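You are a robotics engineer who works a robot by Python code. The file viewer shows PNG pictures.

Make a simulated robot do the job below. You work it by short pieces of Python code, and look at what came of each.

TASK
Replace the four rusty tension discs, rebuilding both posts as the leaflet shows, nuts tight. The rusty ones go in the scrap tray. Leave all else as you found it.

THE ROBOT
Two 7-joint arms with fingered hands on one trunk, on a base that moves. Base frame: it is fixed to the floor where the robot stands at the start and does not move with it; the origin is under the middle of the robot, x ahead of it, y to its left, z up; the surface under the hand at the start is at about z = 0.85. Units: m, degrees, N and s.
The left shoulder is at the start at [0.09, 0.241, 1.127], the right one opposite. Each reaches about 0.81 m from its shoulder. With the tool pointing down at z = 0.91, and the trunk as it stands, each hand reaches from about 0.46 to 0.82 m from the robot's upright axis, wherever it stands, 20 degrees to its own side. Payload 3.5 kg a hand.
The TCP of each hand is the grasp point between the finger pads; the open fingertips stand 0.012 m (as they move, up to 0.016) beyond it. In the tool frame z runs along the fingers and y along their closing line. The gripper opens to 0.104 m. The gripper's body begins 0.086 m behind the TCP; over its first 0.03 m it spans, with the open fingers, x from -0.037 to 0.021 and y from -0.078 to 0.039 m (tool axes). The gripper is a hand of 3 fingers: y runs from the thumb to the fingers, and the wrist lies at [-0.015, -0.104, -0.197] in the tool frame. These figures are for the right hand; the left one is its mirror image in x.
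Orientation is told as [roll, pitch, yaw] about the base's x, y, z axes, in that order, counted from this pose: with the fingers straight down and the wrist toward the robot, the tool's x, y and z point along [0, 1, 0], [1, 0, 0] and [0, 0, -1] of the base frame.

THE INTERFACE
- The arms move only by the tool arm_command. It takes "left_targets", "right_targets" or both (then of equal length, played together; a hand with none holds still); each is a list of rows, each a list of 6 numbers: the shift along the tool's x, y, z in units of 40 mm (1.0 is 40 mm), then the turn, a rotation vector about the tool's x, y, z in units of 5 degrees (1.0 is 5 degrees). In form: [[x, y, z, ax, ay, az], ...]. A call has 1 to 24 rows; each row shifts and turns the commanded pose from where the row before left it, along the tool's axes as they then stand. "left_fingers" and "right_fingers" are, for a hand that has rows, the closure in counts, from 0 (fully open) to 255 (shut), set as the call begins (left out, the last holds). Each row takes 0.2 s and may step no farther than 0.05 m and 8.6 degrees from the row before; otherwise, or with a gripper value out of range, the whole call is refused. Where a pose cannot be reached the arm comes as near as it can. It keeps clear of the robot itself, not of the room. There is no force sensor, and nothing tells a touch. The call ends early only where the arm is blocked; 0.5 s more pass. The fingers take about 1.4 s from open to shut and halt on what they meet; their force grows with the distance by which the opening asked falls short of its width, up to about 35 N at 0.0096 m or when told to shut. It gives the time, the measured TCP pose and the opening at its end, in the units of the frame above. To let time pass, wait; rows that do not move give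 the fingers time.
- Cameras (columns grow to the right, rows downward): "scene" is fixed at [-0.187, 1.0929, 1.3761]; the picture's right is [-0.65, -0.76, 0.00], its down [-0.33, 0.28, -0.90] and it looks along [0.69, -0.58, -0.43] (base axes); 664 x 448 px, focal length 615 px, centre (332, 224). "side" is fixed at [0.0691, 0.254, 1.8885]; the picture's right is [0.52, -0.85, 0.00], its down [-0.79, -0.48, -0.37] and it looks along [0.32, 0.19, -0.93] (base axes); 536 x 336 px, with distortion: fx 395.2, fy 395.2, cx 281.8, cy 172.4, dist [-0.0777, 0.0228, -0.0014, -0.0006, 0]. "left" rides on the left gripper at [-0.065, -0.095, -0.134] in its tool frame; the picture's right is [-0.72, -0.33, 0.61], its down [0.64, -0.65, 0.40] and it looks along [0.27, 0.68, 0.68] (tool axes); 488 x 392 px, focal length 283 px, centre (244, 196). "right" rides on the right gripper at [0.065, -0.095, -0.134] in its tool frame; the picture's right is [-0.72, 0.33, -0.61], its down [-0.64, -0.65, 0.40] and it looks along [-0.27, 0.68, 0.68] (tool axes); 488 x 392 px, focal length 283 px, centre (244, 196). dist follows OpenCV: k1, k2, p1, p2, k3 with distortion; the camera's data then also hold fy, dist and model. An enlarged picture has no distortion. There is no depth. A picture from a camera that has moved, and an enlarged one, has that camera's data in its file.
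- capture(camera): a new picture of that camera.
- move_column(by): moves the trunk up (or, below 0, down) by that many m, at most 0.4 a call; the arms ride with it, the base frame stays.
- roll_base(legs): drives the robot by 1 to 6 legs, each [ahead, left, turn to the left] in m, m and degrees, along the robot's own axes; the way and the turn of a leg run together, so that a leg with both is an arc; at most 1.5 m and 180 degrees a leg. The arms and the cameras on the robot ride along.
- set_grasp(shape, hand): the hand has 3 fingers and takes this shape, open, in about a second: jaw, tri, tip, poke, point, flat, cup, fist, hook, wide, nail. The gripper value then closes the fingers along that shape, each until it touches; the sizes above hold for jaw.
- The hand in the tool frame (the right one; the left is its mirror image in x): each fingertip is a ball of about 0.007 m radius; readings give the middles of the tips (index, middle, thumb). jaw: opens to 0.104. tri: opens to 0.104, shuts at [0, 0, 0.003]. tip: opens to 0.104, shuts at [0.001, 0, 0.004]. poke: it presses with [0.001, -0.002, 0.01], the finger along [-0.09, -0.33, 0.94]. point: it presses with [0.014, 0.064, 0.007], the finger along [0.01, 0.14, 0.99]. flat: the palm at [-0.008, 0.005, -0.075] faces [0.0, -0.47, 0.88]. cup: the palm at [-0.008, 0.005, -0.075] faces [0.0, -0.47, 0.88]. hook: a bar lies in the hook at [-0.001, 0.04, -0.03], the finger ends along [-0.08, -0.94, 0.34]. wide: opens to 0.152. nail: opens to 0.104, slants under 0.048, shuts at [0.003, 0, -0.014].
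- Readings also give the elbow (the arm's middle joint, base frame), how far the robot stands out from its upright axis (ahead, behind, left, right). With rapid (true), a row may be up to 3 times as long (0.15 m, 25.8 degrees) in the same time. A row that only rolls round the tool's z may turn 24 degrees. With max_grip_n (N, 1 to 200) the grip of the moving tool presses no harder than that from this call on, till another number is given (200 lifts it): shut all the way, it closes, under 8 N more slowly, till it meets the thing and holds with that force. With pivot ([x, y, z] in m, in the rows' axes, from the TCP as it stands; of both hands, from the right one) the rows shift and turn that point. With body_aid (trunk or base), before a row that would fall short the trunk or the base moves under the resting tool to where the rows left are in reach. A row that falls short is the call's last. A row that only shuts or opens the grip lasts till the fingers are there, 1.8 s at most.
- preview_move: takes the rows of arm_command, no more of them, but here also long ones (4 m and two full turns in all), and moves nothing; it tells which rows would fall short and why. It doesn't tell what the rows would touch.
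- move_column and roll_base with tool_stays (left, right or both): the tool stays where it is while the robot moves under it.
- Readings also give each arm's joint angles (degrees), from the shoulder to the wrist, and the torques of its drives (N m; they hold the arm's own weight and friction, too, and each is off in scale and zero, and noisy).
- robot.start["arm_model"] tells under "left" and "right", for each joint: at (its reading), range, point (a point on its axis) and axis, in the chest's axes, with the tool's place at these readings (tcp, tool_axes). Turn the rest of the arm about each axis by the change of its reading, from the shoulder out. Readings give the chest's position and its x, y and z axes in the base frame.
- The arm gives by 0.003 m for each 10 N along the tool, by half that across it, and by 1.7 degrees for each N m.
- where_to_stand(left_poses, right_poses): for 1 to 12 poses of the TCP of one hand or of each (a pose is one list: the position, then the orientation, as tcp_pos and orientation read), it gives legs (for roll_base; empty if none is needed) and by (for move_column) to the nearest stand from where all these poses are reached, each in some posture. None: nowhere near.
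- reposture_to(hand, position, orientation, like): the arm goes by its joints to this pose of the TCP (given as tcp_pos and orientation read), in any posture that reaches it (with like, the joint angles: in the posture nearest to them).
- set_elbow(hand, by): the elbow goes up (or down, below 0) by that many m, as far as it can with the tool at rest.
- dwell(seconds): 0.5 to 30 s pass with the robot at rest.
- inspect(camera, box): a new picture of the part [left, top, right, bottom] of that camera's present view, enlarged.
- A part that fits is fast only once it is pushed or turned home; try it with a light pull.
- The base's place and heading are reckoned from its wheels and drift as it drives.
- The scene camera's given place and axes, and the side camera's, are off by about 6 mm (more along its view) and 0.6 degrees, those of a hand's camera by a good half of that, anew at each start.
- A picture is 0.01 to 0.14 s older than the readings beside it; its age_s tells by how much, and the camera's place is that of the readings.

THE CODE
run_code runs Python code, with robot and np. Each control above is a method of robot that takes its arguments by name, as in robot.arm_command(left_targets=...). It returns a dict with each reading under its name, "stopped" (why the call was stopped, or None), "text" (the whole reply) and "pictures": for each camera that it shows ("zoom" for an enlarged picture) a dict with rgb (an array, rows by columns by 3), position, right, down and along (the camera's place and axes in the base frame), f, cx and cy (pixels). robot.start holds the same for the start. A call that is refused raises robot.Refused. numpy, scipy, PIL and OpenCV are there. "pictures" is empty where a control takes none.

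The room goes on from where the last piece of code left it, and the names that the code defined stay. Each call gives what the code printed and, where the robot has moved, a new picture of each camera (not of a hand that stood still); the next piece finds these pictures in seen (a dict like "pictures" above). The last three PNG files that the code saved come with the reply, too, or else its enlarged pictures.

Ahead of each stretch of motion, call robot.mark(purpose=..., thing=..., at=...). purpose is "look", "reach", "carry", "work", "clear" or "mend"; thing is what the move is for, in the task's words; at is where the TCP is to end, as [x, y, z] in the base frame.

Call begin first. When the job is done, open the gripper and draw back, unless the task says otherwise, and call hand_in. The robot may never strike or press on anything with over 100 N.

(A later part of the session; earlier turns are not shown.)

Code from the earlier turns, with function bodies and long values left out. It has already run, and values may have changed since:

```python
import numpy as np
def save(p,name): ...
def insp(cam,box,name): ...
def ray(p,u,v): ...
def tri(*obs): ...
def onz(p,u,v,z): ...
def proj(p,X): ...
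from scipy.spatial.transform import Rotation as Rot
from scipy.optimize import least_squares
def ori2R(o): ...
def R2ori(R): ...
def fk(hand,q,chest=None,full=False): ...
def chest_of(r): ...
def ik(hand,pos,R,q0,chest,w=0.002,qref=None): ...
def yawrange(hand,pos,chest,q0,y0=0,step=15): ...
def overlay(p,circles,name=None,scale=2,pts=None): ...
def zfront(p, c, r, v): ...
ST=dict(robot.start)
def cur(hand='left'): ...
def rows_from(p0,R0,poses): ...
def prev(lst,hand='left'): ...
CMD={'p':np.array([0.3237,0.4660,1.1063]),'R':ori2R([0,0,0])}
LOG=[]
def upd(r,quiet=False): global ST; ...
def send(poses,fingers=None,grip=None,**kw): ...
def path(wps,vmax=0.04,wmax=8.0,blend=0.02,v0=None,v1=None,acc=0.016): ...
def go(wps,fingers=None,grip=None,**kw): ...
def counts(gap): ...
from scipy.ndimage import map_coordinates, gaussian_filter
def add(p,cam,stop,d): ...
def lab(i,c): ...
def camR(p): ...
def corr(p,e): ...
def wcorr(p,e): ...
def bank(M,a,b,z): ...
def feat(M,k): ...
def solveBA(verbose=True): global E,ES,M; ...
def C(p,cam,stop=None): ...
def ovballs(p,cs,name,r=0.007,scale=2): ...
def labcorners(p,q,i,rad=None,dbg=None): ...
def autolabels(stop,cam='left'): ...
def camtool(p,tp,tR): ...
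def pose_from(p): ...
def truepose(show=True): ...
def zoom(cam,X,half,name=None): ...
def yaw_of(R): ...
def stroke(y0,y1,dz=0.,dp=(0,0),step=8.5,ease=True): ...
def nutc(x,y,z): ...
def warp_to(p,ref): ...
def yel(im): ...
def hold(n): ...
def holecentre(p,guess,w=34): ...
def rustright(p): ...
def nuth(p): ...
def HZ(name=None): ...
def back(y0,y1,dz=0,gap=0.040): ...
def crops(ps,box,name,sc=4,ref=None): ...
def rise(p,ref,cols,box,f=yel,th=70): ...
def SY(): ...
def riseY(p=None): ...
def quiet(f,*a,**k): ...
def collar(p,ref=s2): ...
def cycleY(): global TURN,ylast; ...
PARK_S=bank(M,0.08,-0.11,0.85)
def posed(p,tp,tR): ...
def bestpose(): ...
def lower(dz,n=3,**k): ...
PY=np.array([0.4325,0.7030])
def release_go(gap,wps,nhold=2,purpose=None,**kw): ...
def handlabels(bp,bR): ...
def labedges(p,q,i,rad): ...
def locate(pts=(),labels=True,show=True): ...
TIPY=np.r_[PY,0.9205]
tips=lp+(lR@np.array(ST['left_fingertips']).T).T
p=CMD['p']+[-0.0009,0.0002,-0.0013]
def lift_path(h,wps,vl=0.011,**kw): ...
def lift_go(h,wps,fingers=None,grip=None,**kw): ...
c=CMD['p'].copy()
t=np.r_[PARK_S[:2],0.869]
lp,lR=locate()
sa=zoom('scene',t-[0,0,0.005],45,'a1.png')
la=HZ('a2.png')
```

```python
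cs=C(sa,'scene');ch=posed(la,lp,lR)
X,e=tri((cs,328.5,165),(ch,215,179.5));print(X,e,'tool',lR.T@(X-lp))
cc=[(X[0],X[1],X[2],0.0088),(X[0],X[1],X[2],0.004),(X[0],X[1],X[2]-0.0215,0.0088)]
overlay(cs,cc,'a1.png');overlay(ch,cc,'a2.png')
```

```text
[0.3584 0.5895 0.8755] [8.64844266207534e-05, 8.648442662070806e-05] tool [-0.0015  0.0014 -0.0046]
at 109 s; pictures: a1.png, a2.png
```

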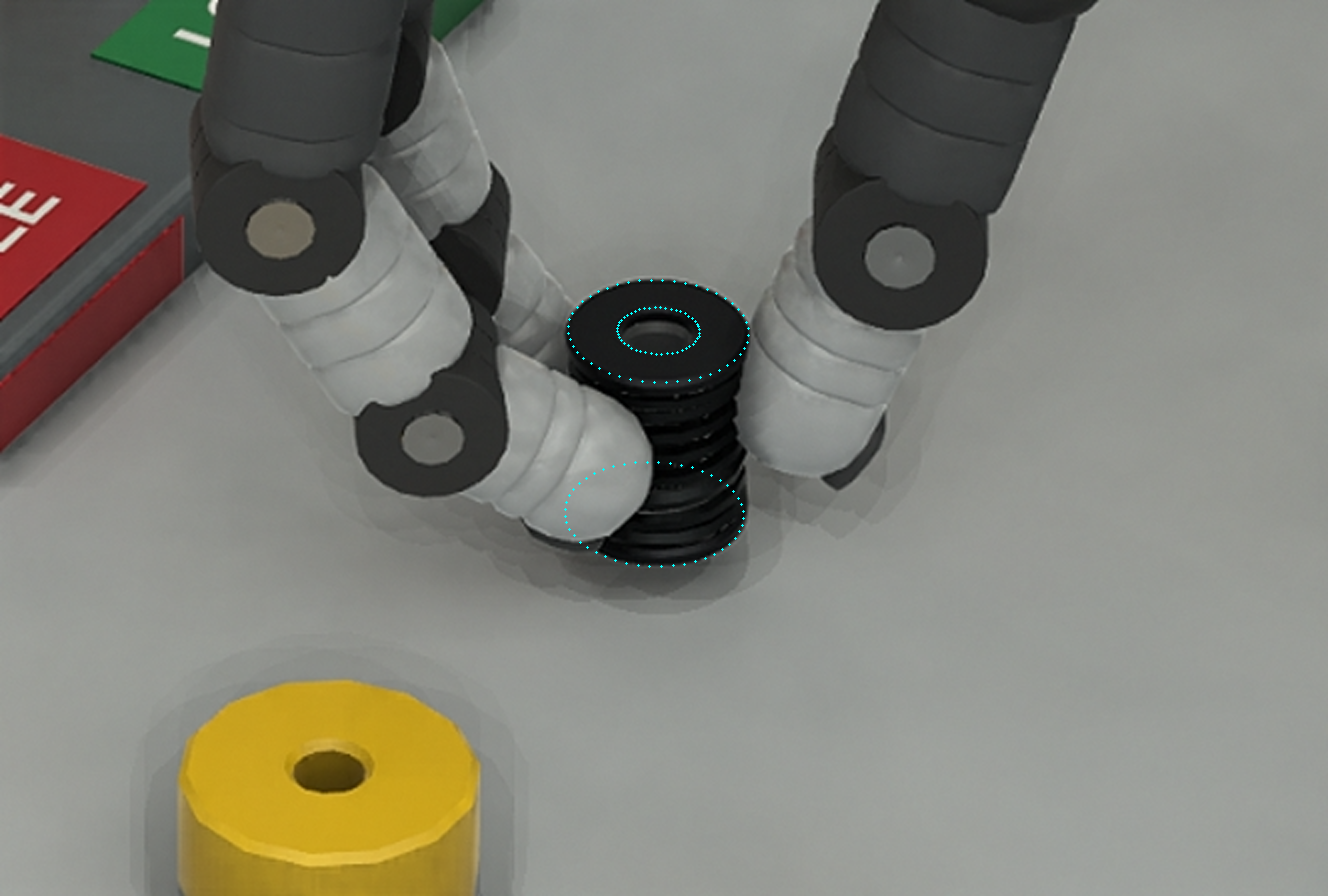

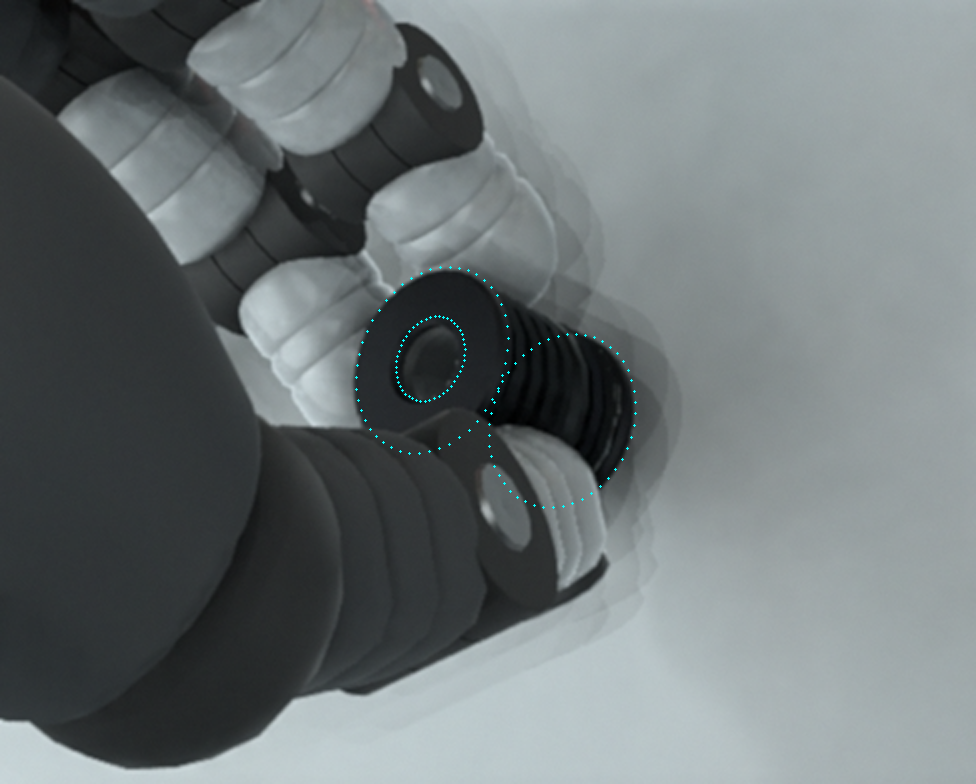

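```python
lower(0.0038)
sa=zoom('scene',t-[0,0,0.005],45,'a3.png');lp,lR=locate();la=HZ()
SPRY_CMD=CMD['p'].copy()
robot.mark(purpose='clear',thing='spring of the yellow post',at=[float(v) for v in lp])
send(hold(1),fingers=counts(0.040))
robot.mark(purpose='reach',thing='washer of the yellow post',at=[0.4325,0.703,0.8925])
BIAS=np.array([0.0016,-0.0011,0.0028])
c=CMD['p'].copy();t=np.r_[PY,0.8928]-BIAS
go([(c+[0,0,0.08],55,0.045),(t+[0,0,0.057],55,0.025),(t,55)],vmax=0.035)
lp,lR=locate();print('axis in tool',lR.T@(np.r_[PY,0.8865]-lp))
sa=zoom('scene',np.r_[PY,0.89],40,'a1.png');la=HZ('a2.png')
```

```text
#36 t 110.1 stopped None | cmd [0.3552 0.591  0.8652] [ 0.  0. 55.] meas [0.3561 0.5904 0.868 ] [-0.2, 0.0, 55.5] err mm [ 0.9 -0.6  2.8]
   gap 0.0105 tips [[-0.0096, 0.0129, 0.0041], [0.0098, 0.0096, 0.0043], [0.0, -0.0126, 0.0026]] q [-16.6, 50.4, 45.8, 120.5, 34.0, -91.4, 48.2] tq [1.63, 7.28, 6.11, 3.49, -0.53, 0.51, -0.07]
   located [0.3565 0.589  0.8672] [-0.13  0.01 55.4 ] sd mm [0.08 0.09 0.15] edges 11 rms 0.5 loc-cmd mm [ 1.3  -1.95  1.97]
#37 t 111.7 stopped None | cmd [0.3552 0.591  0.8652] [ 0.  0. 55.] meas [0.356  0.5904 0.8682] [-0.2, -0.1, 55.5] err mm [ 0.8 -0.6  3. ]
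   gap 0.0373 tips [[-0.0087, 0.0269, 0.0036], [0.0091, 0.0275, 0.003], [-0.0001, -0.0279, 0.0033]] q [-16.6, 50.4, 45.9, 120.5, 34.0, -91.4, 48.2] tq [2.26, 7.4, 6.38, 3.65, -0.44, 0.44, -0.1]
rows 10
#38 t 114.1 stopped None | cmd [0.4309 0.7041 0.89  ] [ 0.  0. 55.] meas [0.43   0.7045 0.8915] [-0.2, 0.0, 55.5] err mm [-0.9  0.4  1.5]
   gap 0.0372 tips [[-0.0087, 0.0269, 0.0036], [0.0091, 0.0275, 0.003], [-0.0001, -0.0279, 0.0033]] q [-6.3, 75.1, 29.1, 83.5, 49.6, -71.0, 44.1] tq [5.48, 10.13, 7.23, 2.14, -0.49, 0.48, -0.07]
   located [0.431  0.705  0.8906] [-0.24 -0.05 55.37] sd mm [0.07 0.07 0.18] edges 7 rms 0.26 loc-cmd mm [0.06 0.87 0.62]
axis in tool [-0.0024 -0.0008  0.0041]
at 114 s; pictures: scene, left, side, a3.png, a1.png, a2.png
```

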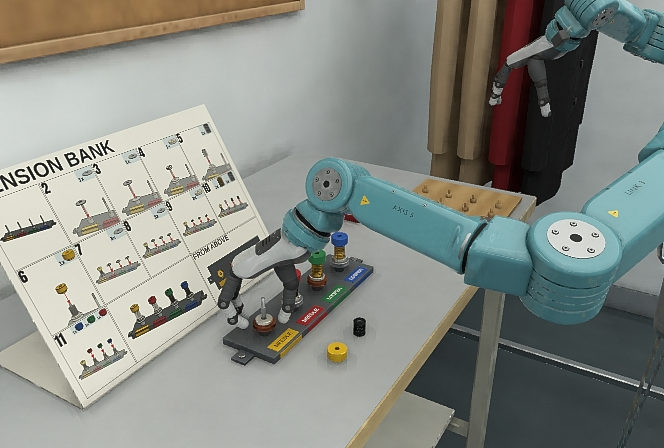

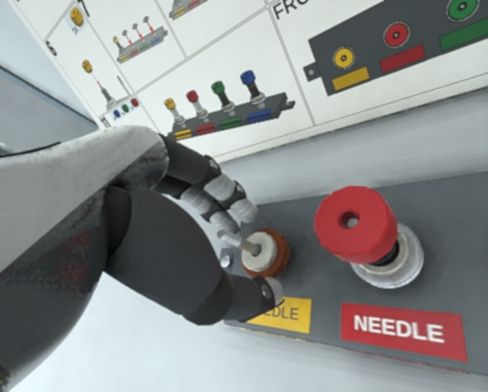

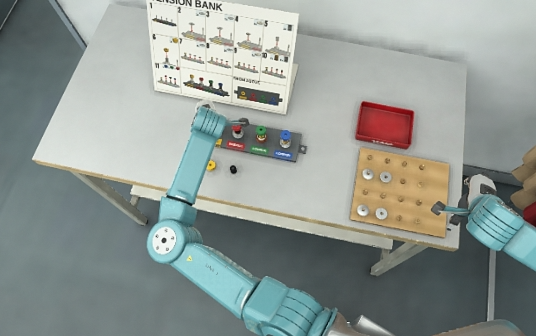

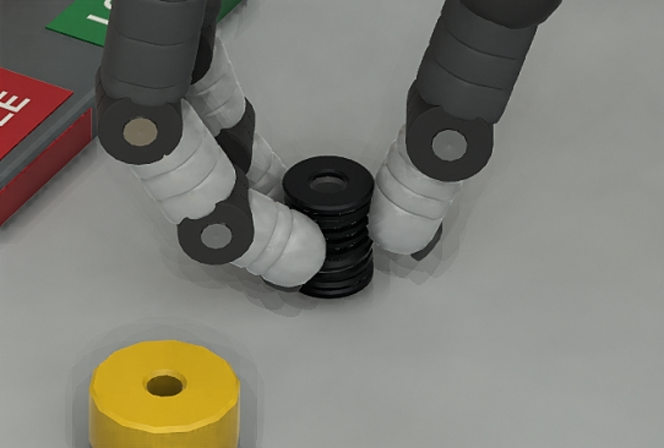

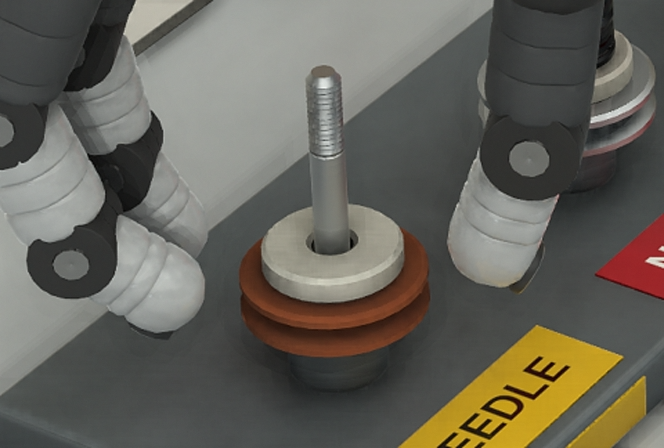

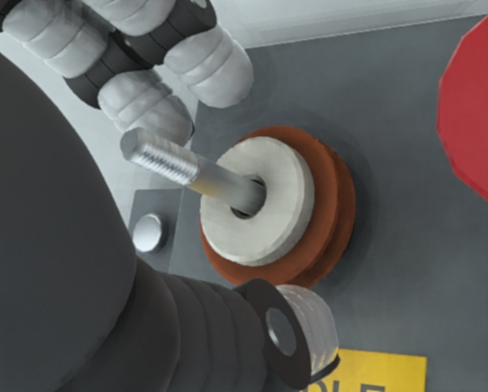

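```python
lp,lR=locate();print('axis in tool',lR.T@(np.r_[PY,0.8865]-lp))
sa2=zoom('scene',np.r_[PY,0.89],40)
tips=lp+(lR@np.array(ST['left_fingertips']).T).T
ovballs(C(sa2,'scene'),tips,'a1.png')
for i,l in enumerate(LOG):
    if i>=28: print(i,np.round((l['p']-l['cp'])*1000,1),l['chest'][0],np.round(l['chest'][1][2,0],4), np.round((l['loc'][0]-l['cp'])*1000,2) if 'loc' in l else None)
```

```text
located [0.431  0.705  0.8906] [-0.25 -0.05 55.37] sd mm [0.07 0.07 0.18] edges 7 rms 0.26 loc-cmd mm [0.06 0.87 0.62]
axis in tool [-0.0024 -0.0008  0.0041]
28 [ 0.9 -0.1  2.2] [ 0.0708 -0.0001  1.128 ] -0.1982 None
29 [ 0.6 -1.1  2.6] [0.0695 0.0006 1.1293] -0.1974 None
30 [ 1.1 -0.5  2.2] [ 0.0715 -0.0001  1.1278] -0.1983 None
31 [ 0.8 -1.2  2.9] [ 0.0714 -0.0001  1.1278] -0.1982 None
32 [ 0.8 -1.2  2.9] [ 0.0715 -0.0001  1.1278] -0.1983 None
33 [ 1.9 -1.2  3.7] [ 0.07   -0.0001  1.1306] -0.196 [ 1.82 -1.05  3.34]
34 [ 0.6 -1.6  3.4] [0.07   0.     1.1306] -0.1961 [ 1.39 -1.11  2.33]
35 [-0.2 -1.7  2.8] [ 0.072  -0.0002  1.1286] -0.1988 [ 1.15 -1.76  1.87]
36 [ 0.9 -0.6  2.8] [ 0.0719 -0.0002  1.1286] -0.1987 [ 1.3  -1.95  1.97]
37 [ 0.8 -0.6  3. ] [ 0.0719 -0.0002  1.1286] -0.1987 None
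38 [-0.9  0.4  1.5] [ 0.0722 -0.0006  1.126 ] -0.2001 [0.06 0.87 0.62]
at 114 s; pictures: a1.png
```

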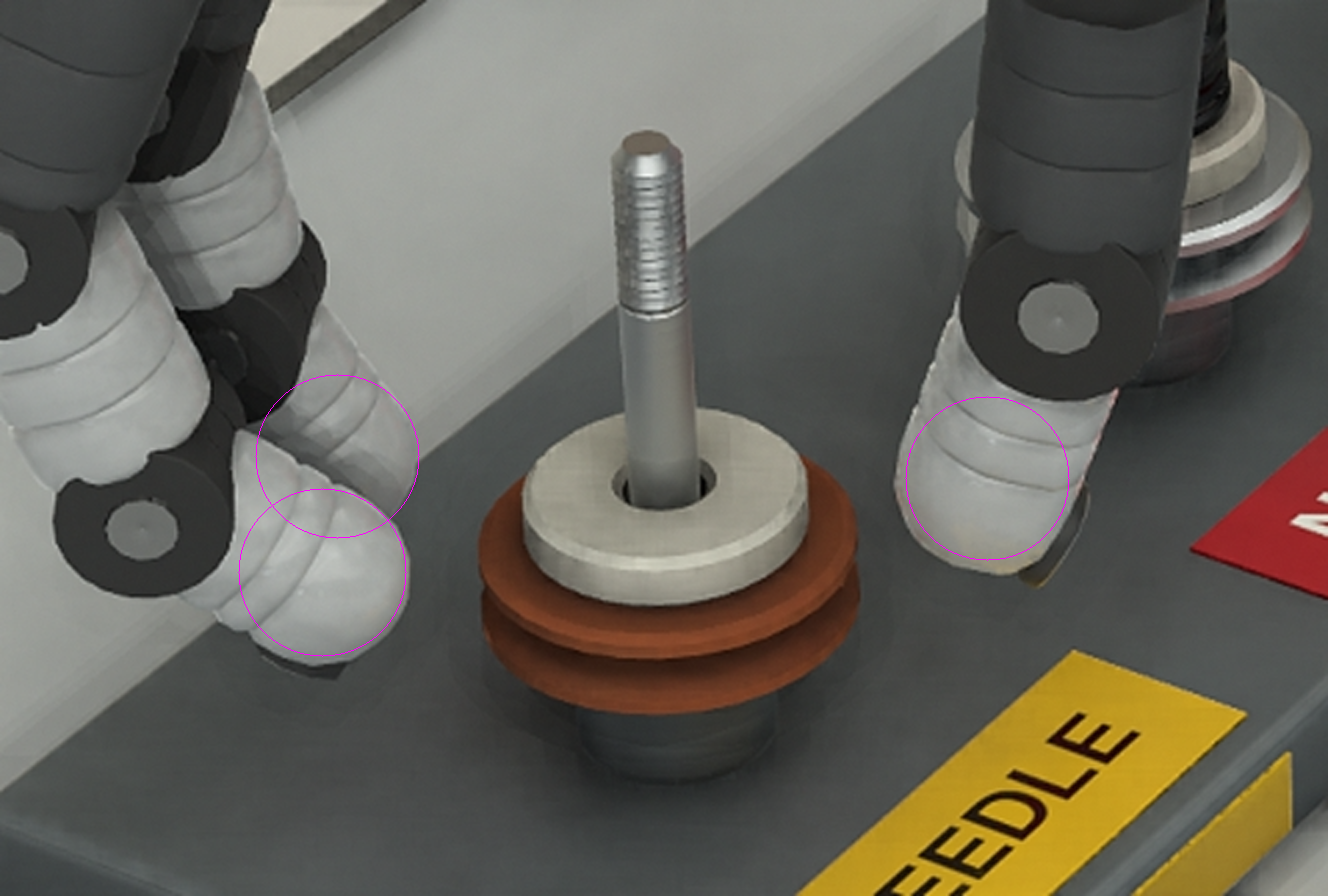

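```python
def nudge(target,n=2,**k):
    d=np.array(target)-LOG[-1]['loc'][0];print('   nudge mm',np.round(d*1000,2))
    return send([(CMD['p']+d*u,CMD['R']) for u in([0.65,1.0] if n==2 else list(np.linspace(0,1,3)[1:])+[1.]*(n-2))],**k)
nudge(np.r_[PY,0.8919],fingers=counts(0.033))
lp,lR=locate();print('axis in tool',lR.T@(np.r_[PY,0.8865]-lp))
sa=zoom('scene',np.r_[PY,0.89],40,'a1.png')
```

```text
nudge mm [ 1.54 -1.97  1.28]
#39 t 114.9 stopped None | cmd [0.4324 0.7021 0.8913] [ 0.  0. 55.] meas [0.4336 0.7011 0.8936] [-0.2, -0.1, 55.5] err mm [ 1.2 -1.   2.3]
   gap 0.0327 tips [[-0.0099, 0.0227, 0.0036], [0.0082, 0.0236, 0.0026], [0.0, -0.0213, 0.0036]] q [-6.1, 75.4, 28.9, 84.0, 49.6, -71.4, 44.7] tq [5.26, 10.39, 7.4, 1.84, -0.41, 0.5, -0.12]
   located [0.4329 0.702  0.893 ] [-0.21 -0.06 55.33] sd mm [0.07 0.07 0.18] edges 7 rms 0.25 loc-cmd mm [ 0.47 -0.11  1.73]
axis in tool [0.0009 0.0006 0.0065]
at 115 s; pictures: scene, left, side, a1.png
```

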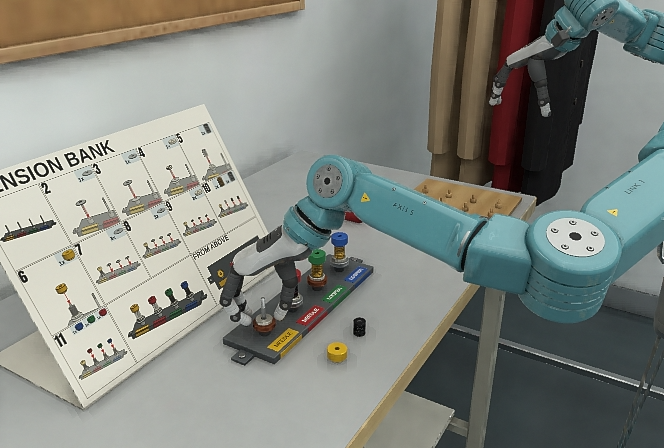

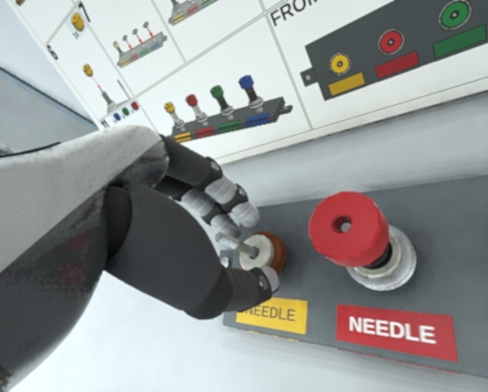

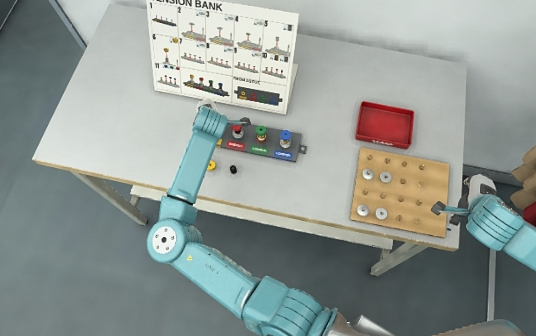

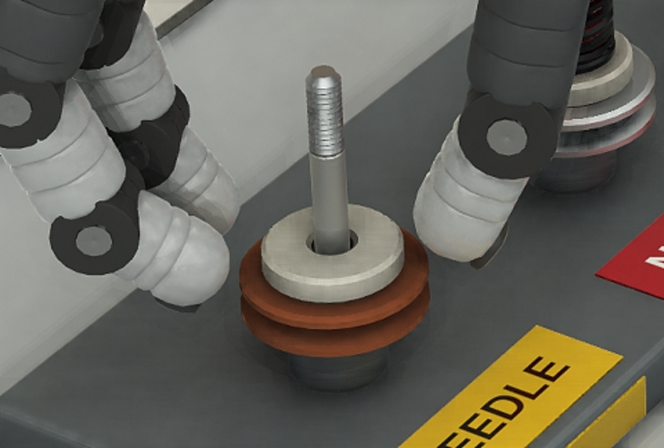

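```python
nudge(np.r_[PY+[0,-0.0002],0.8917],n=6,fingers=255,grip=5)
lp,lR=locate();print('axis in tool',lR.T@(np.r_[PY,0.8865]-lp))
sa=zoom('scene',np.r_[PY,0.89],40,'a1.png');la=HZ('a2.png')
```

```text
nudge mm [-0.42  0.78 -1.31]
#40 t 117.1 stopped None | cmd [0.432  0.7029 0.89  ] [ 0.  0. 55.] meas [0.4321 0.7029 0.894 ] [-0.2, -0.1, 55.5] err mm [ 0.1 -0.   4. ]
   gap 0.016 tips [[-0.0087, 0.0145, 0.0038], [0.0085, 0.0165, 0.0048], [0.0003, -0.0158, 0.0029]] q [-6.0, 75.4, 28.7, 83.9, 49.6, -71.2, 44.7] tq [4.45, 9.69, 6.37, 2.61, 0.14, 0.02, -0.14]
   located [0.4331 0.7028 0.8925] [-0.22 -0.09 55.37] sd mm [0.07 0.07 0.19] edges 6 rms 0.22 loc-cmd mm [ 1.07 -0.1   2.55]
axis in tool [ 0.0006 -0.0002  0.006 ]
at 117 s; pictures: scene, left, side, a1.png, a2.png
```

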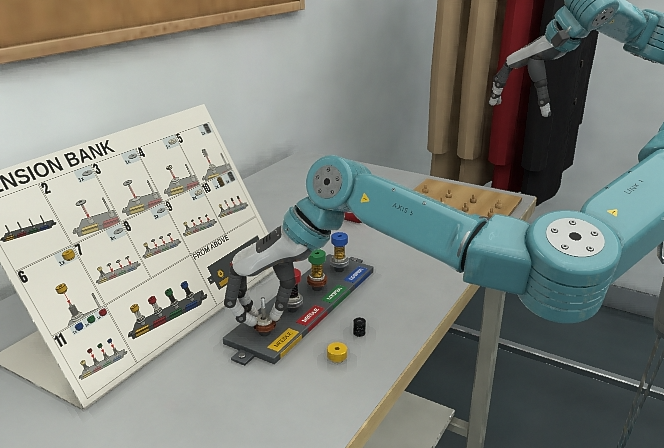

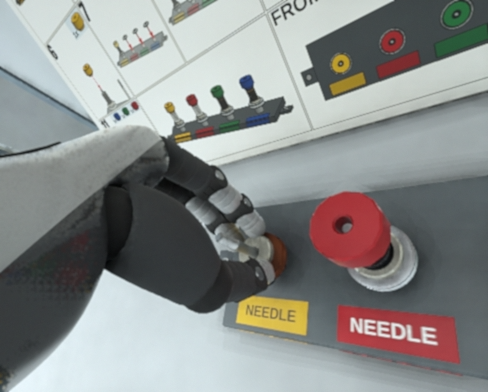

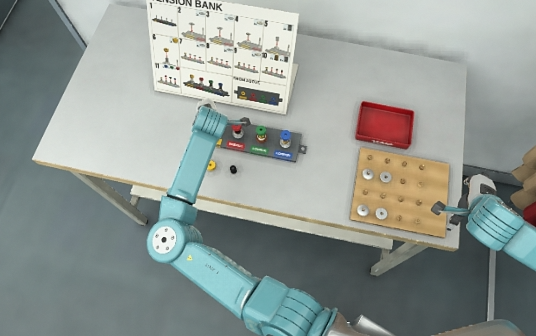

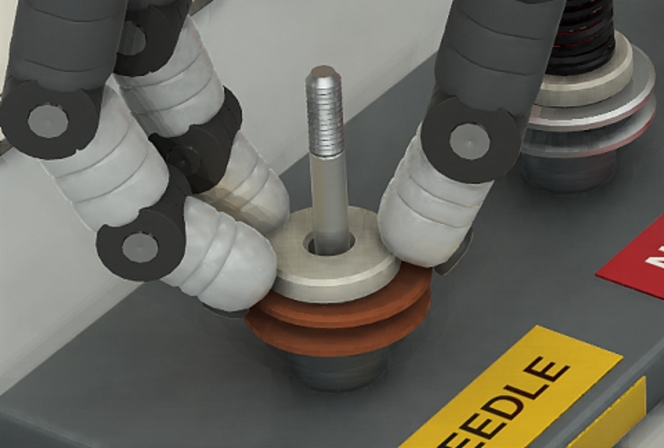

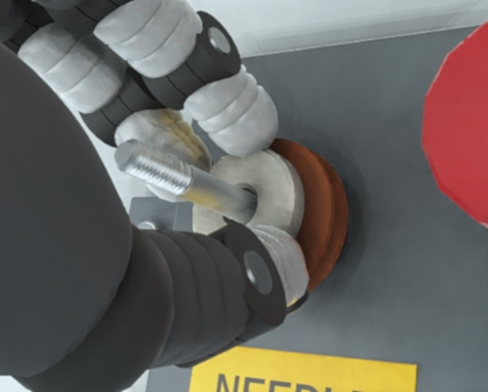

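```python
robot.mark(purpose='carry',thing='washer of the yellow post',at=[0.3346,0.6511,0.877])
c=CMD['p'].copy()
send([(c+[0,0,z],CMD['R']) for z in(0.002,0.007,0.015,0.023,0.028)])
lp,lR=locate()
sa=zoom('scene',np.r_[PY,0.905],40,'a1.png');la=HZ('a2.png')
```

```text
#41 t 118.6 stopped None | cmd [0.432  0.7029 0.918 ] [ 0.  0. 55.] meas [0.4306 0.7018 0.92  ] [-0.2, -0.1, 55.5] err mm [-1.4 -1.1  2. ]
   gap 0.0 tips [[-0.0089, 0.0047, 0.0047], [0.0081, 0.0071, 0.0045], [-0.0004, -0.0087, 0.0024]] q [-5.3, 76.5, 31.8, 84.4, 50.6, -75.0, 43.1] tq [5.23, 11.18, 7.2, 2.19, -0.46, 0.45, -0.04]
   located [0.4323 0.7022 0.919 ] [-0.27 -0.05 55.33] sd mm [0.1  0.09 0.16] edges 8 rms 0.33 loc-cmd mm [ 0.26 -0.74  1.07]
at 119 s; pictures: scene, left, side, a1.png, a2.png
```

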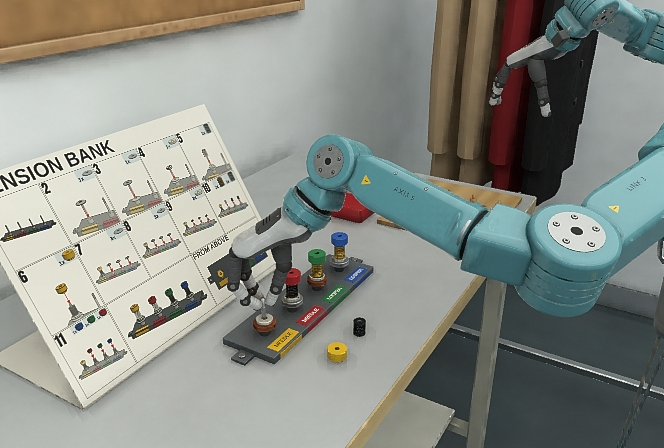

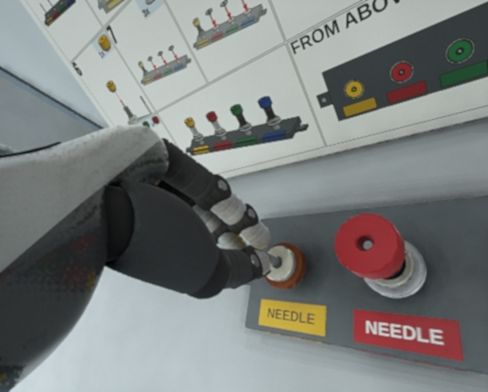

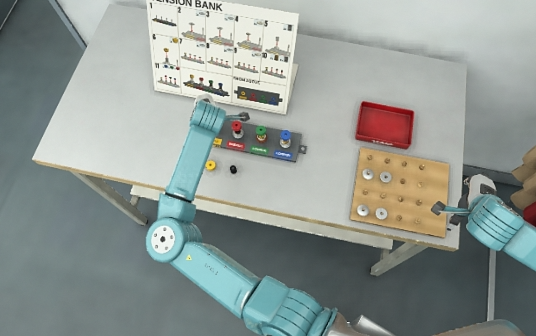

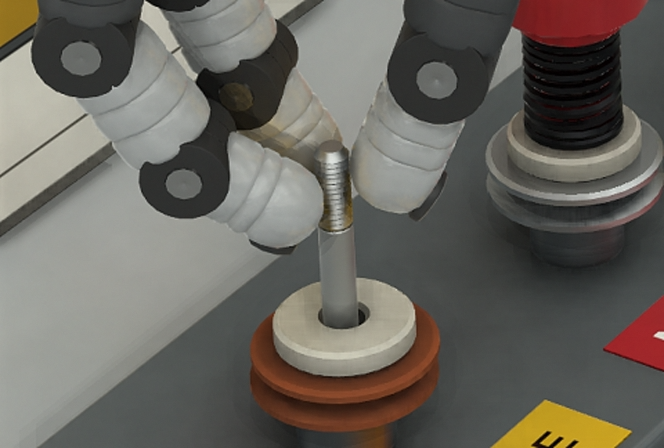

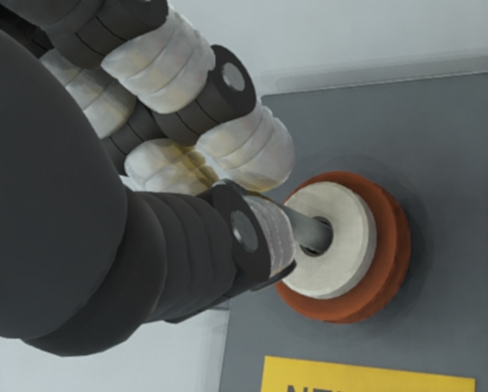

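```python
robot.mark(purpose='mend',thing='washer of the yellow post',at=[0.4325,0.703,0.90])
r=robot.set_grasp(shape='nail',hand='left');upd(r)
c=CMD['p'].copy()
send([(c+np.array([0.0002,0.0006,-0.014])*u,CMD['R']) for u in(0.1,0.25,0.45,0.65,0.85,1,1)],fingers=counts(0.034))
lp,lR=locate()
sa=zoom('scene',np.r_[PY,0.905],50);la=HZ('a2.png')
tips=lp+(lR@np.array(ST['left_fingertips']).T).T;print(tips)
ovballs(C(sa,'scene'),tips,'a1.png')
```

```text
#42 t 119.5 stopped None | cmd [0.432  0.7029 0.918 ] [ 0.  0. 55.] meas [0.4306 0.702  0.9199] [-0.2, -0.1, 55.5] err mm [-1.4 -0.9  1.9]
   gap 0.0934 tips [[-0.001, 0.0544, 0.0039], [0.0092, -0.0042, -0.0451], [0.0001, -0.056, 0.0028]] q [-5.3, 76.6, 31.7, 84.4, 50.6, -75.0, 43.1] tq [5.36, 10.55, 7.41, 2.32, -0.37, 0.49, -0.08]
#43 t 121.4 stopped None | cmd [0.4322 0.7035 0.904 ] [ 0.  0. 55.] meas [0.4327 0.7027 0.9069] [-0.2, -0.1, 55.5] err mm [ 0.5 -0.8  2.9]
   gap 0.0347 tips [[-0.0018, 0.0243, -0.014], [0.0096, -0.0028, -0.0468], [-0.0019, -0.0249, -0.0154]] q [-5.2, 76.2, 29.7, 83.7, 50.4, -72.9, 43.7] tq [5.25, 10.38, 7.29, 2.43, -0.41, 0.43, -0.03]
   located [0.4334 0.7036 0.9063] [-0.21 -0.04 55.35] sd mm [0.08 0.08 0.2 ] edges 7 rms 0.26 loc-cmd mm [1.2  0.11 2.33]
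[[0.4487 0.7226 0.9203]
 [0.4238 0.7068 0.9531]
 [0.4208 0.6821 0.9217]]
at 121 s; pictures: scene, left, side, a2.png, a1.png
```

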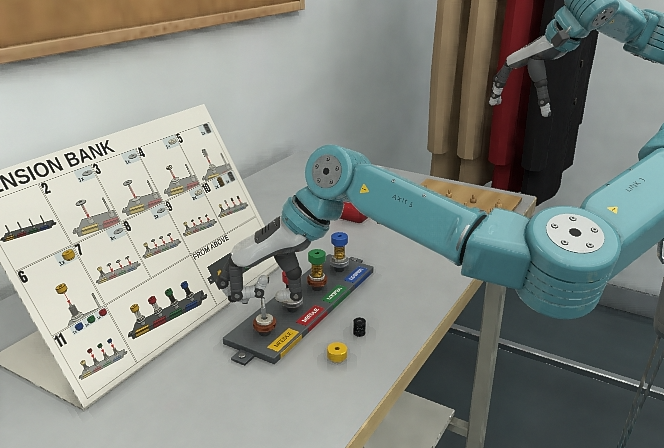

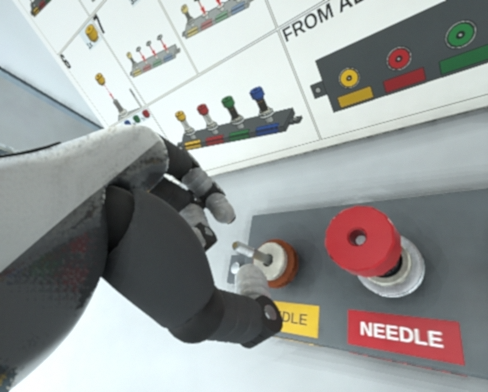

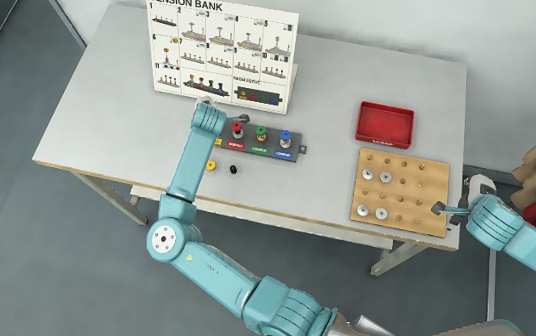

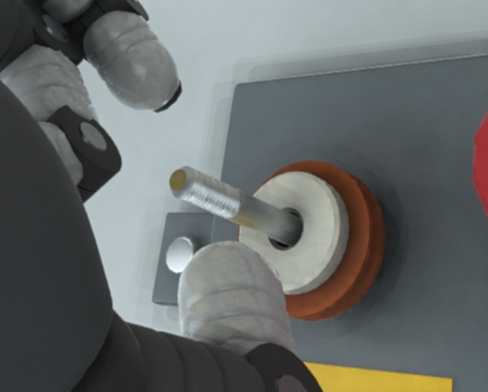

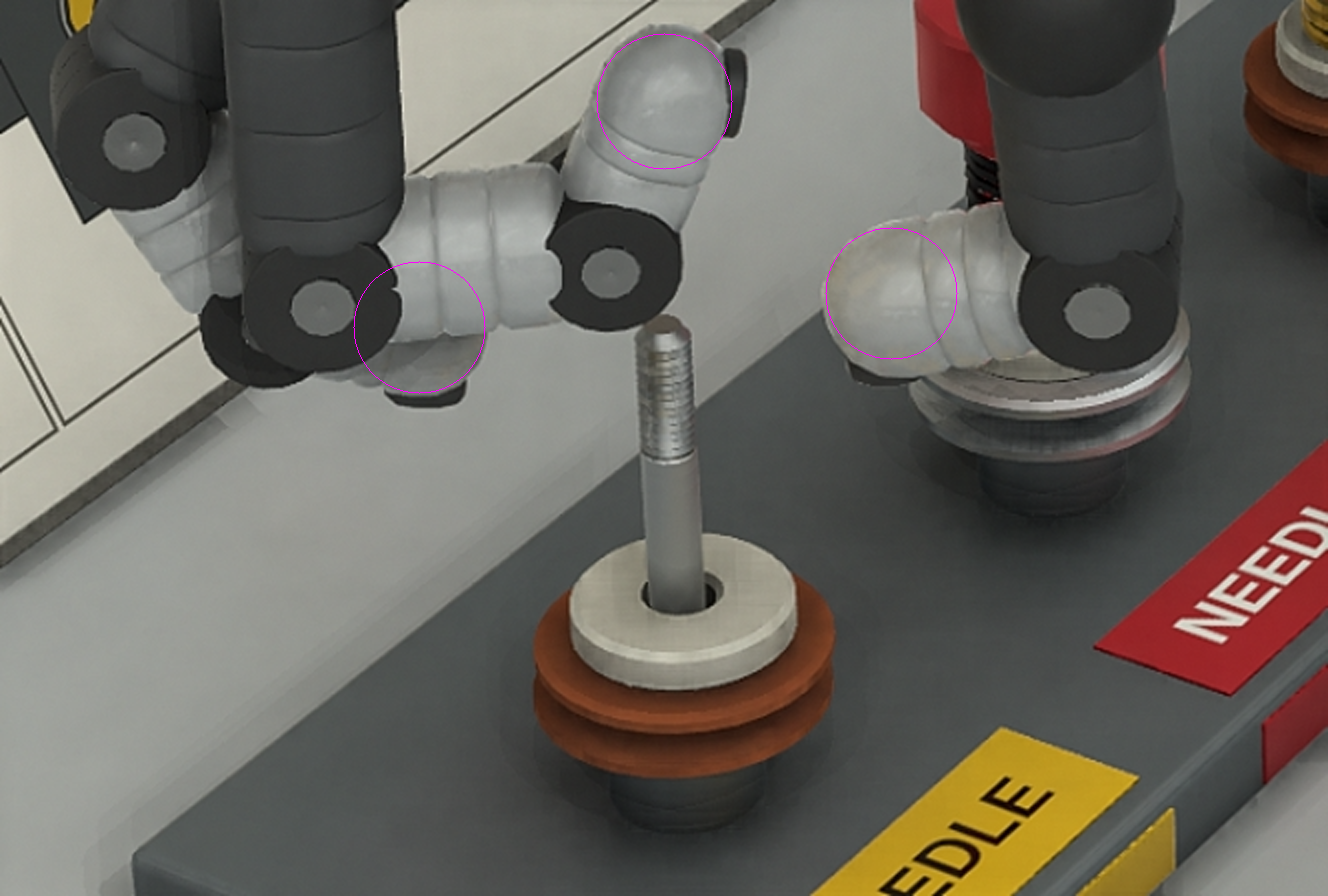

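```python
cs=C(sa,'scene');lb=robot.inspect(camera='left',box=[150,160,290,310])['pictures']['zoom'];save(lb,'a2.png');ch=posed(la,lp,lR)
def tool_ray(q,u,v):
    o,d=ray(q,u,v);return lR.T@(o-lp),lR.T@d
def at_x(q,u,v,x):
    o,d=tool_ray(q,u,v);return o+d*(x-o[0])/d[0]
for x in(0.0,0.002,0.004,0.006,0.008):print('hand pin',np.round(at_x(ch,92,137,x)*1000,1))
for x in(0.014,0.016,0.018,0.020,0.022):print('scene pin',np.round(at_x(cs,305.5,136.5,x)*1000,1))
print('index nail end (scene)',[np.round(at_x(cs,232,197,x)*1000,1) for x in(-0.002,0.002)],'bottom',np.round(at_x(cs,215,204,0.002)*1000,1))
print('thumb nail end (scene)',[np.round(at_x(cs,425,186,x)*1000,1) for x in(-0.002,0.002)],'bottom',np.round(at_x(cs,442,192,0.002)*1000,1))
dd=zoom('side',np.r_[PY,0.92],40,'a1.png')
sb=zoom('scene',np.r_[PY,0.92],35,'a3.png')
```

```text
hand pin [  0.   -0.1 -36.1]
hand pin [  2.    2.7 -33.1]
hand pin [  4.    5.6 -30.1]
hand pin [  6.    8.5 -27.2]
hand pin [  8.   11.4 -24.2]
scene pin [ 14.    3.4 -29.4]
scene pin [ 16.    3.3 -30.6]
scene pin [ 18.    3.2 -31.9]
scene pin [ 20.    3.1 -33.1]
scene pin [ 22.    3.  -34.4]
index nail end (scene) [array([-2. , 20.2, -5.5]), array([ 2. , 19.9, -8. ])] bottom [ 2.  23.5 -6.5]
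thumb nail end (scene) [array([ -2. , -20.2,  -5.9]), array([  2. , -20.3,  -8.4])] bottom [  2.  -23.8  -6.7]
at 121 s; pictures: a2.png, a1.png, a3.png
```

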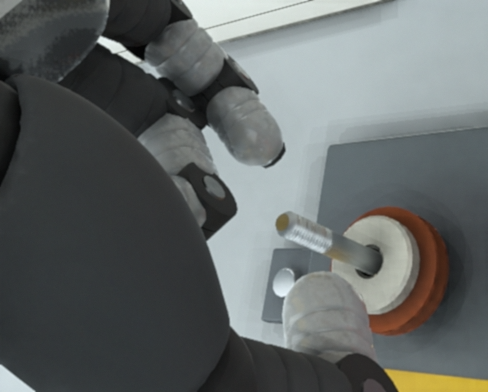

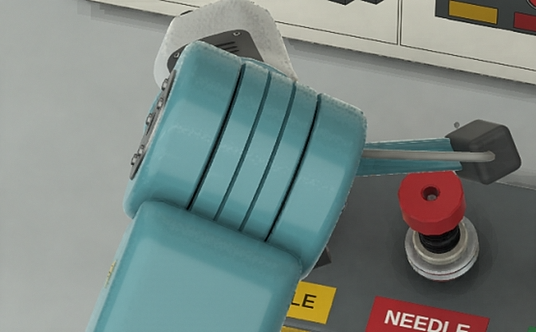

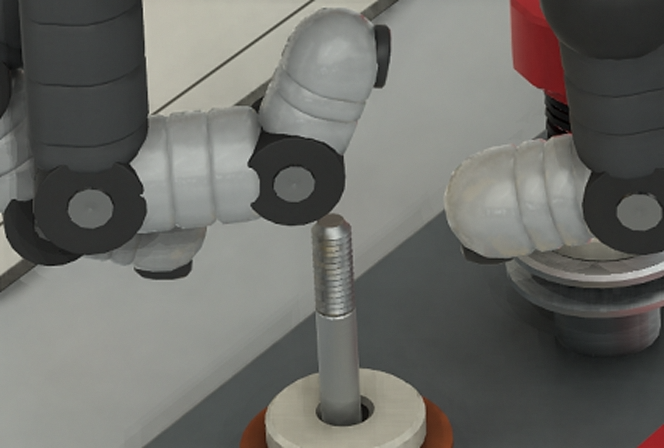

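```python
def tcp_for(axis_xy,off,z,yaw=55):
    R=ori2R([0,0,yaw]);p=np.r_[axis_xy,0]-R@np.array([off[0],off[1],0]);p[2]=z;return p
tg=tcp_for(PY,(-0.0026,-0.0003),0.8775);d=tg-lp;c=CMD['p'].copy();print(d)
robot.mark(purpose='reach',thing='washer of the yellow post',at=[float(v) for v in tg])
send([(c+np.r_[d[:2]*a,d[2]*b],CMD['R']) for a,b in[(0.5,0.06),(1,0.2),(1,0.42),(1,0.66),(1,0.86),(1,0.96),(1,1)]])
lp,lR=locate();print('axis in tool',lR.T@(np.r_[PY,0.8865]-lp))
sa=zoom('scene',np.r_[PY,0.893],40,'a1.png');la=HZ('a2.png')
```

```text
[-0.0029  0.0011 -0.0288]
#44 t 123.1 stopped None | cmd [0.4293 0.7046 0.8752] [ 0.  0. 55.] meas [0.4296 0.7051 0.8763] [-0.2, -0.1, 55.5] err mm [0.3 0.5 1.1]
   gap 0.0341 tips [[-0.0018, 0.0243, -0.014], [0.0086, -0.0046, -0.047], [-0.0019, -0.0249, -0.0154]] q [-5.5, 73.9, 27.2, 83.3, 48.4, -69.6, 44.6] tq [5.97, 11.07, 7.24, 2.1, -0.4, 0.51, -0.02]
   located [0.4309 0.7041 0.8765] [-0.23 -0.08 55.35] sd mm [0.07 0.06 0.17] edges 6 rms 0.32 loc-cmd mm [ 1.59 -0.49  1.35]
axis in tool [-0.002 -0.    -0.01 ]
at 123 s; pictures: scene, left, side, a1.png, a2.png
```

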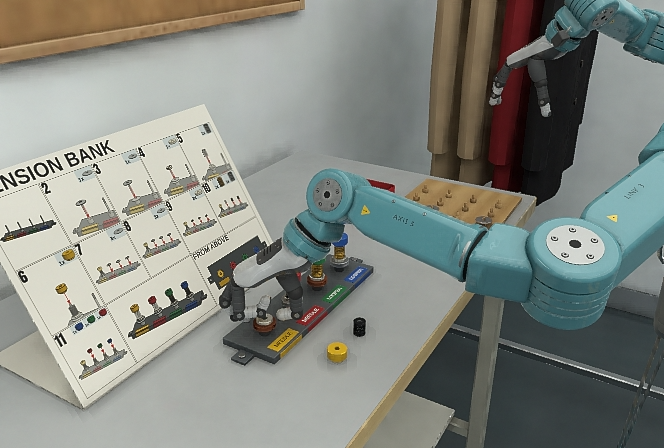

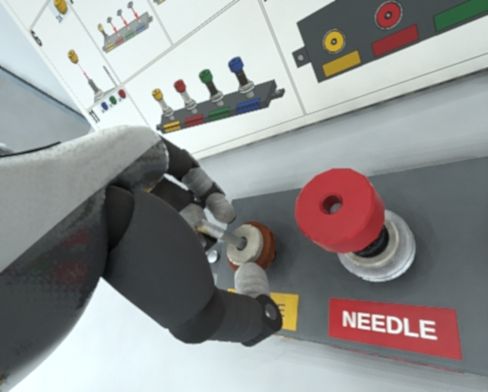

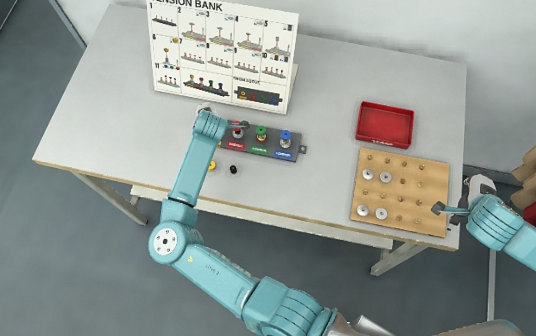

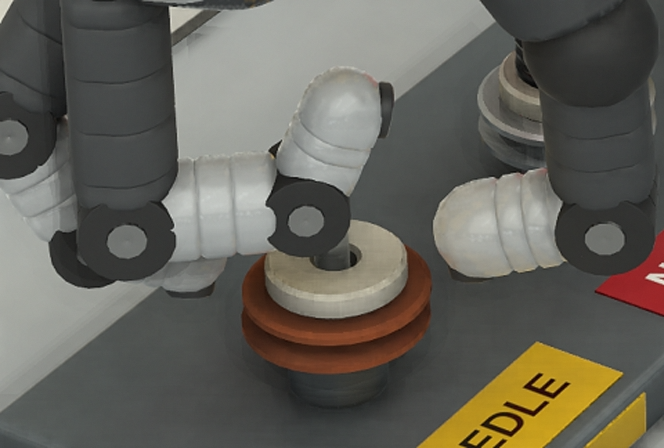

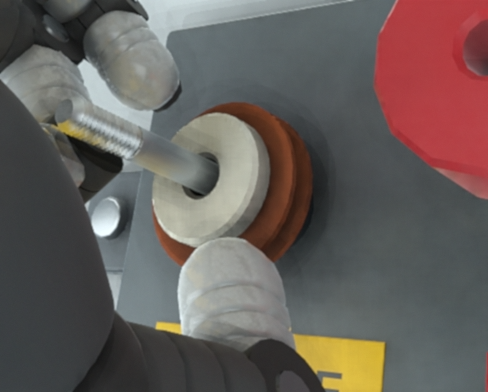

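```python
send(hold(1),fingers=255,grip=5)
sa=zoom('scene',np.r_[PY,0.893],40,'a3.png');la0=HZ()
robot.mark(purpose='carry',thing='washer of the yellow post',at=[0.3346,0.6511,0.862])
c=CMD['p'].copy()
send([(c+[0,0,z],CMD['R']) for z in(0.003,0.010,0.018,0.025)])
lp,lR=locate();print('axis in tool',lR.T@(np.r_[PY,0.91]-lp))
sa=zoom('scene',np.r_[PY,0.908],40,'a1.png');la=HZ('a2.png')
```

```text
#45 t 124.7 stopped None | cmd [0.4293 0.7046 0.8752] [ 0.  0. 55.] meas [0.4294 0.7038 0.8777] [-0.2, -0.1, 55.5] err mm [ 0.1 -0.8  2.5]
   gap 0.017 tips [[-0.0039, 0.0159, -0.0127], [0.0087, -0.0029, -0.0509], [-0.0019, -0.0183, -0.0151]] q [-5.4, 73.9, 27.2, 83.3, 48.5, -69.7, 44.6] tq [4.94, 10.47, 7.05, 2.59, 0.01, 0.26, -0.05]
#46 t 125.9 stopped None | cmd [0.4293 0.7046 0.9002] [ 0.  0. 55.] meas [0.4301 0.7048 0.9025] [-0.3, 0.0, 55.5] err mm [0.8 0.2 2.3]
   gap 0.017 tips [[-0.0039, 0.0159, -0.0127], [0.0096, -0.0031, -0.0568], [-0.0024, -0.0184, -0.0148]] q [-5.2, 75.0, 30.4, 84.0, 49.5, -73.2, 43.1] tq [5.82, 10.91, 7.43, 2.52, -0.38, 0.41, -0.08]
   located [0.4305 0.704  0.902 ] [-0.29 -0.02 55.33] sd mm [0.08 0.08 0.19] edges 7 rms 0.27 loc-cmd mm [ 1.18 -0.65  1.87]
axis in tool [-0.0022  0.0003 -0.0079]
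at 126 s; pictures: scene, left, side, a3.png, a1.png, a2.png
```

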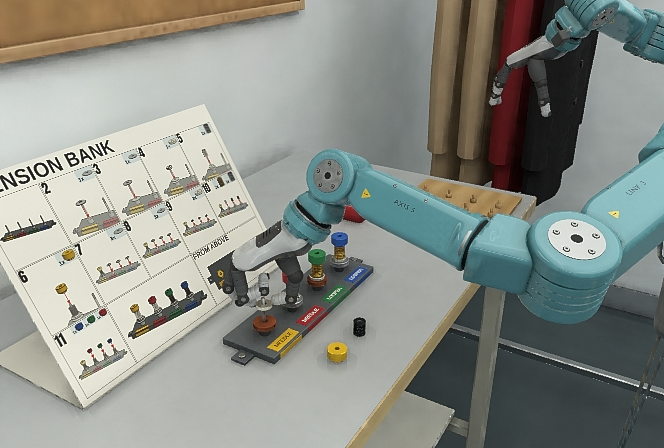

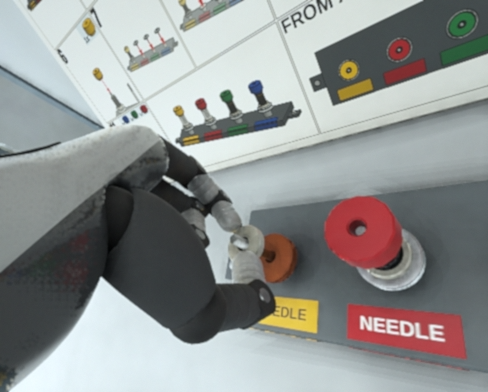

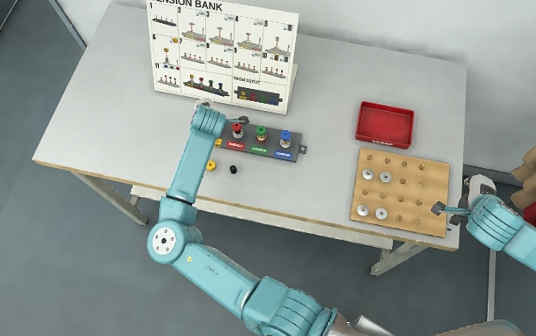

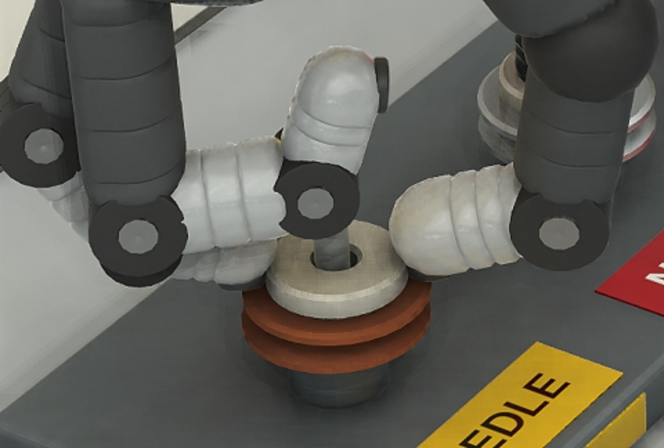

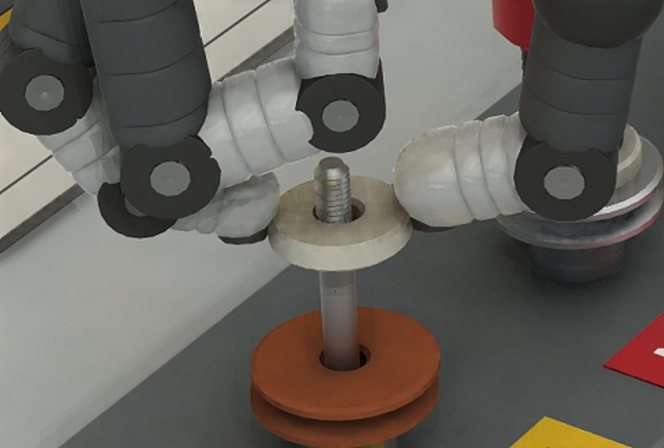

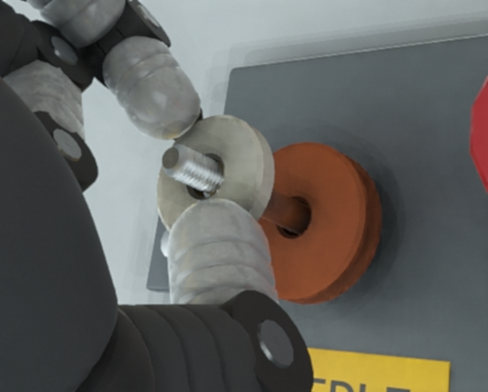

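```python
X,e=tri((C(sa,'scene'),339,211),(posed(la,lp,lR),208,177));print(X,e,'tool',lR.T@(X-lp))
PARK_W=bank(M,-0.045,-0.11,0.85)
t=tcp_for(PARK_W[:2],(-0.002,0),0.8465)-[0.001,-0.001,0]
robot.mark(purpose='carry',thing='washer of the yellow post',at=[float(t[0]),float(t[1]),0.8455])
c=CMD['p'].copy()
lift_go(0.018,[(c+[0,0,0.032],55,0.012),([t[0],t[1],0.92],55,0.04),(t,55)],vmax=0.03,vl=0.008)
lp,lR=locate()
sa=zoom('scene',np.r_[PARK_W[:2],0.858],40,'a1.png');la=HZ('a2.png')
```

```text
[0.4323 0.7021 0.9109] [2.0180731323653803e-05, 2.018073132343113e-05] tool [-0.0026 -0.0005 -0.0089]
rows 12
#47 t 128.8 stopped None | cmd [0.311  0.711  0.8465] [ 0.  0. 55.] meas [0.3113 0.7103 0.8487] [-0.2, -0.1, 55.5] err mm [ 0.3 -0.7  2.2]
   gap 0.017 tips [[-0.0039, 0.0159, -0.0127], [0.0096, -0.0031, -0.0568], [-0.0024, -0.0184, -0.0148]] q [-15.8, 48.2, 57.1, 97.3, 38.4, -78.5, 24.1] tq [1.57, 9.4, 5.94, 4.52, -0.24, 0.57, -0.1]
   located [0.3114 0.71   0.8474] [-0.16 -0.03 55.41] sd mm [0.16 0.15 0.22] edges 7 rms 0.39 loc-cmd mm [ 0.35 -1.01  0.9 ]
at 129 s; pictures: scene, left, side, a1.png, a2.png
```

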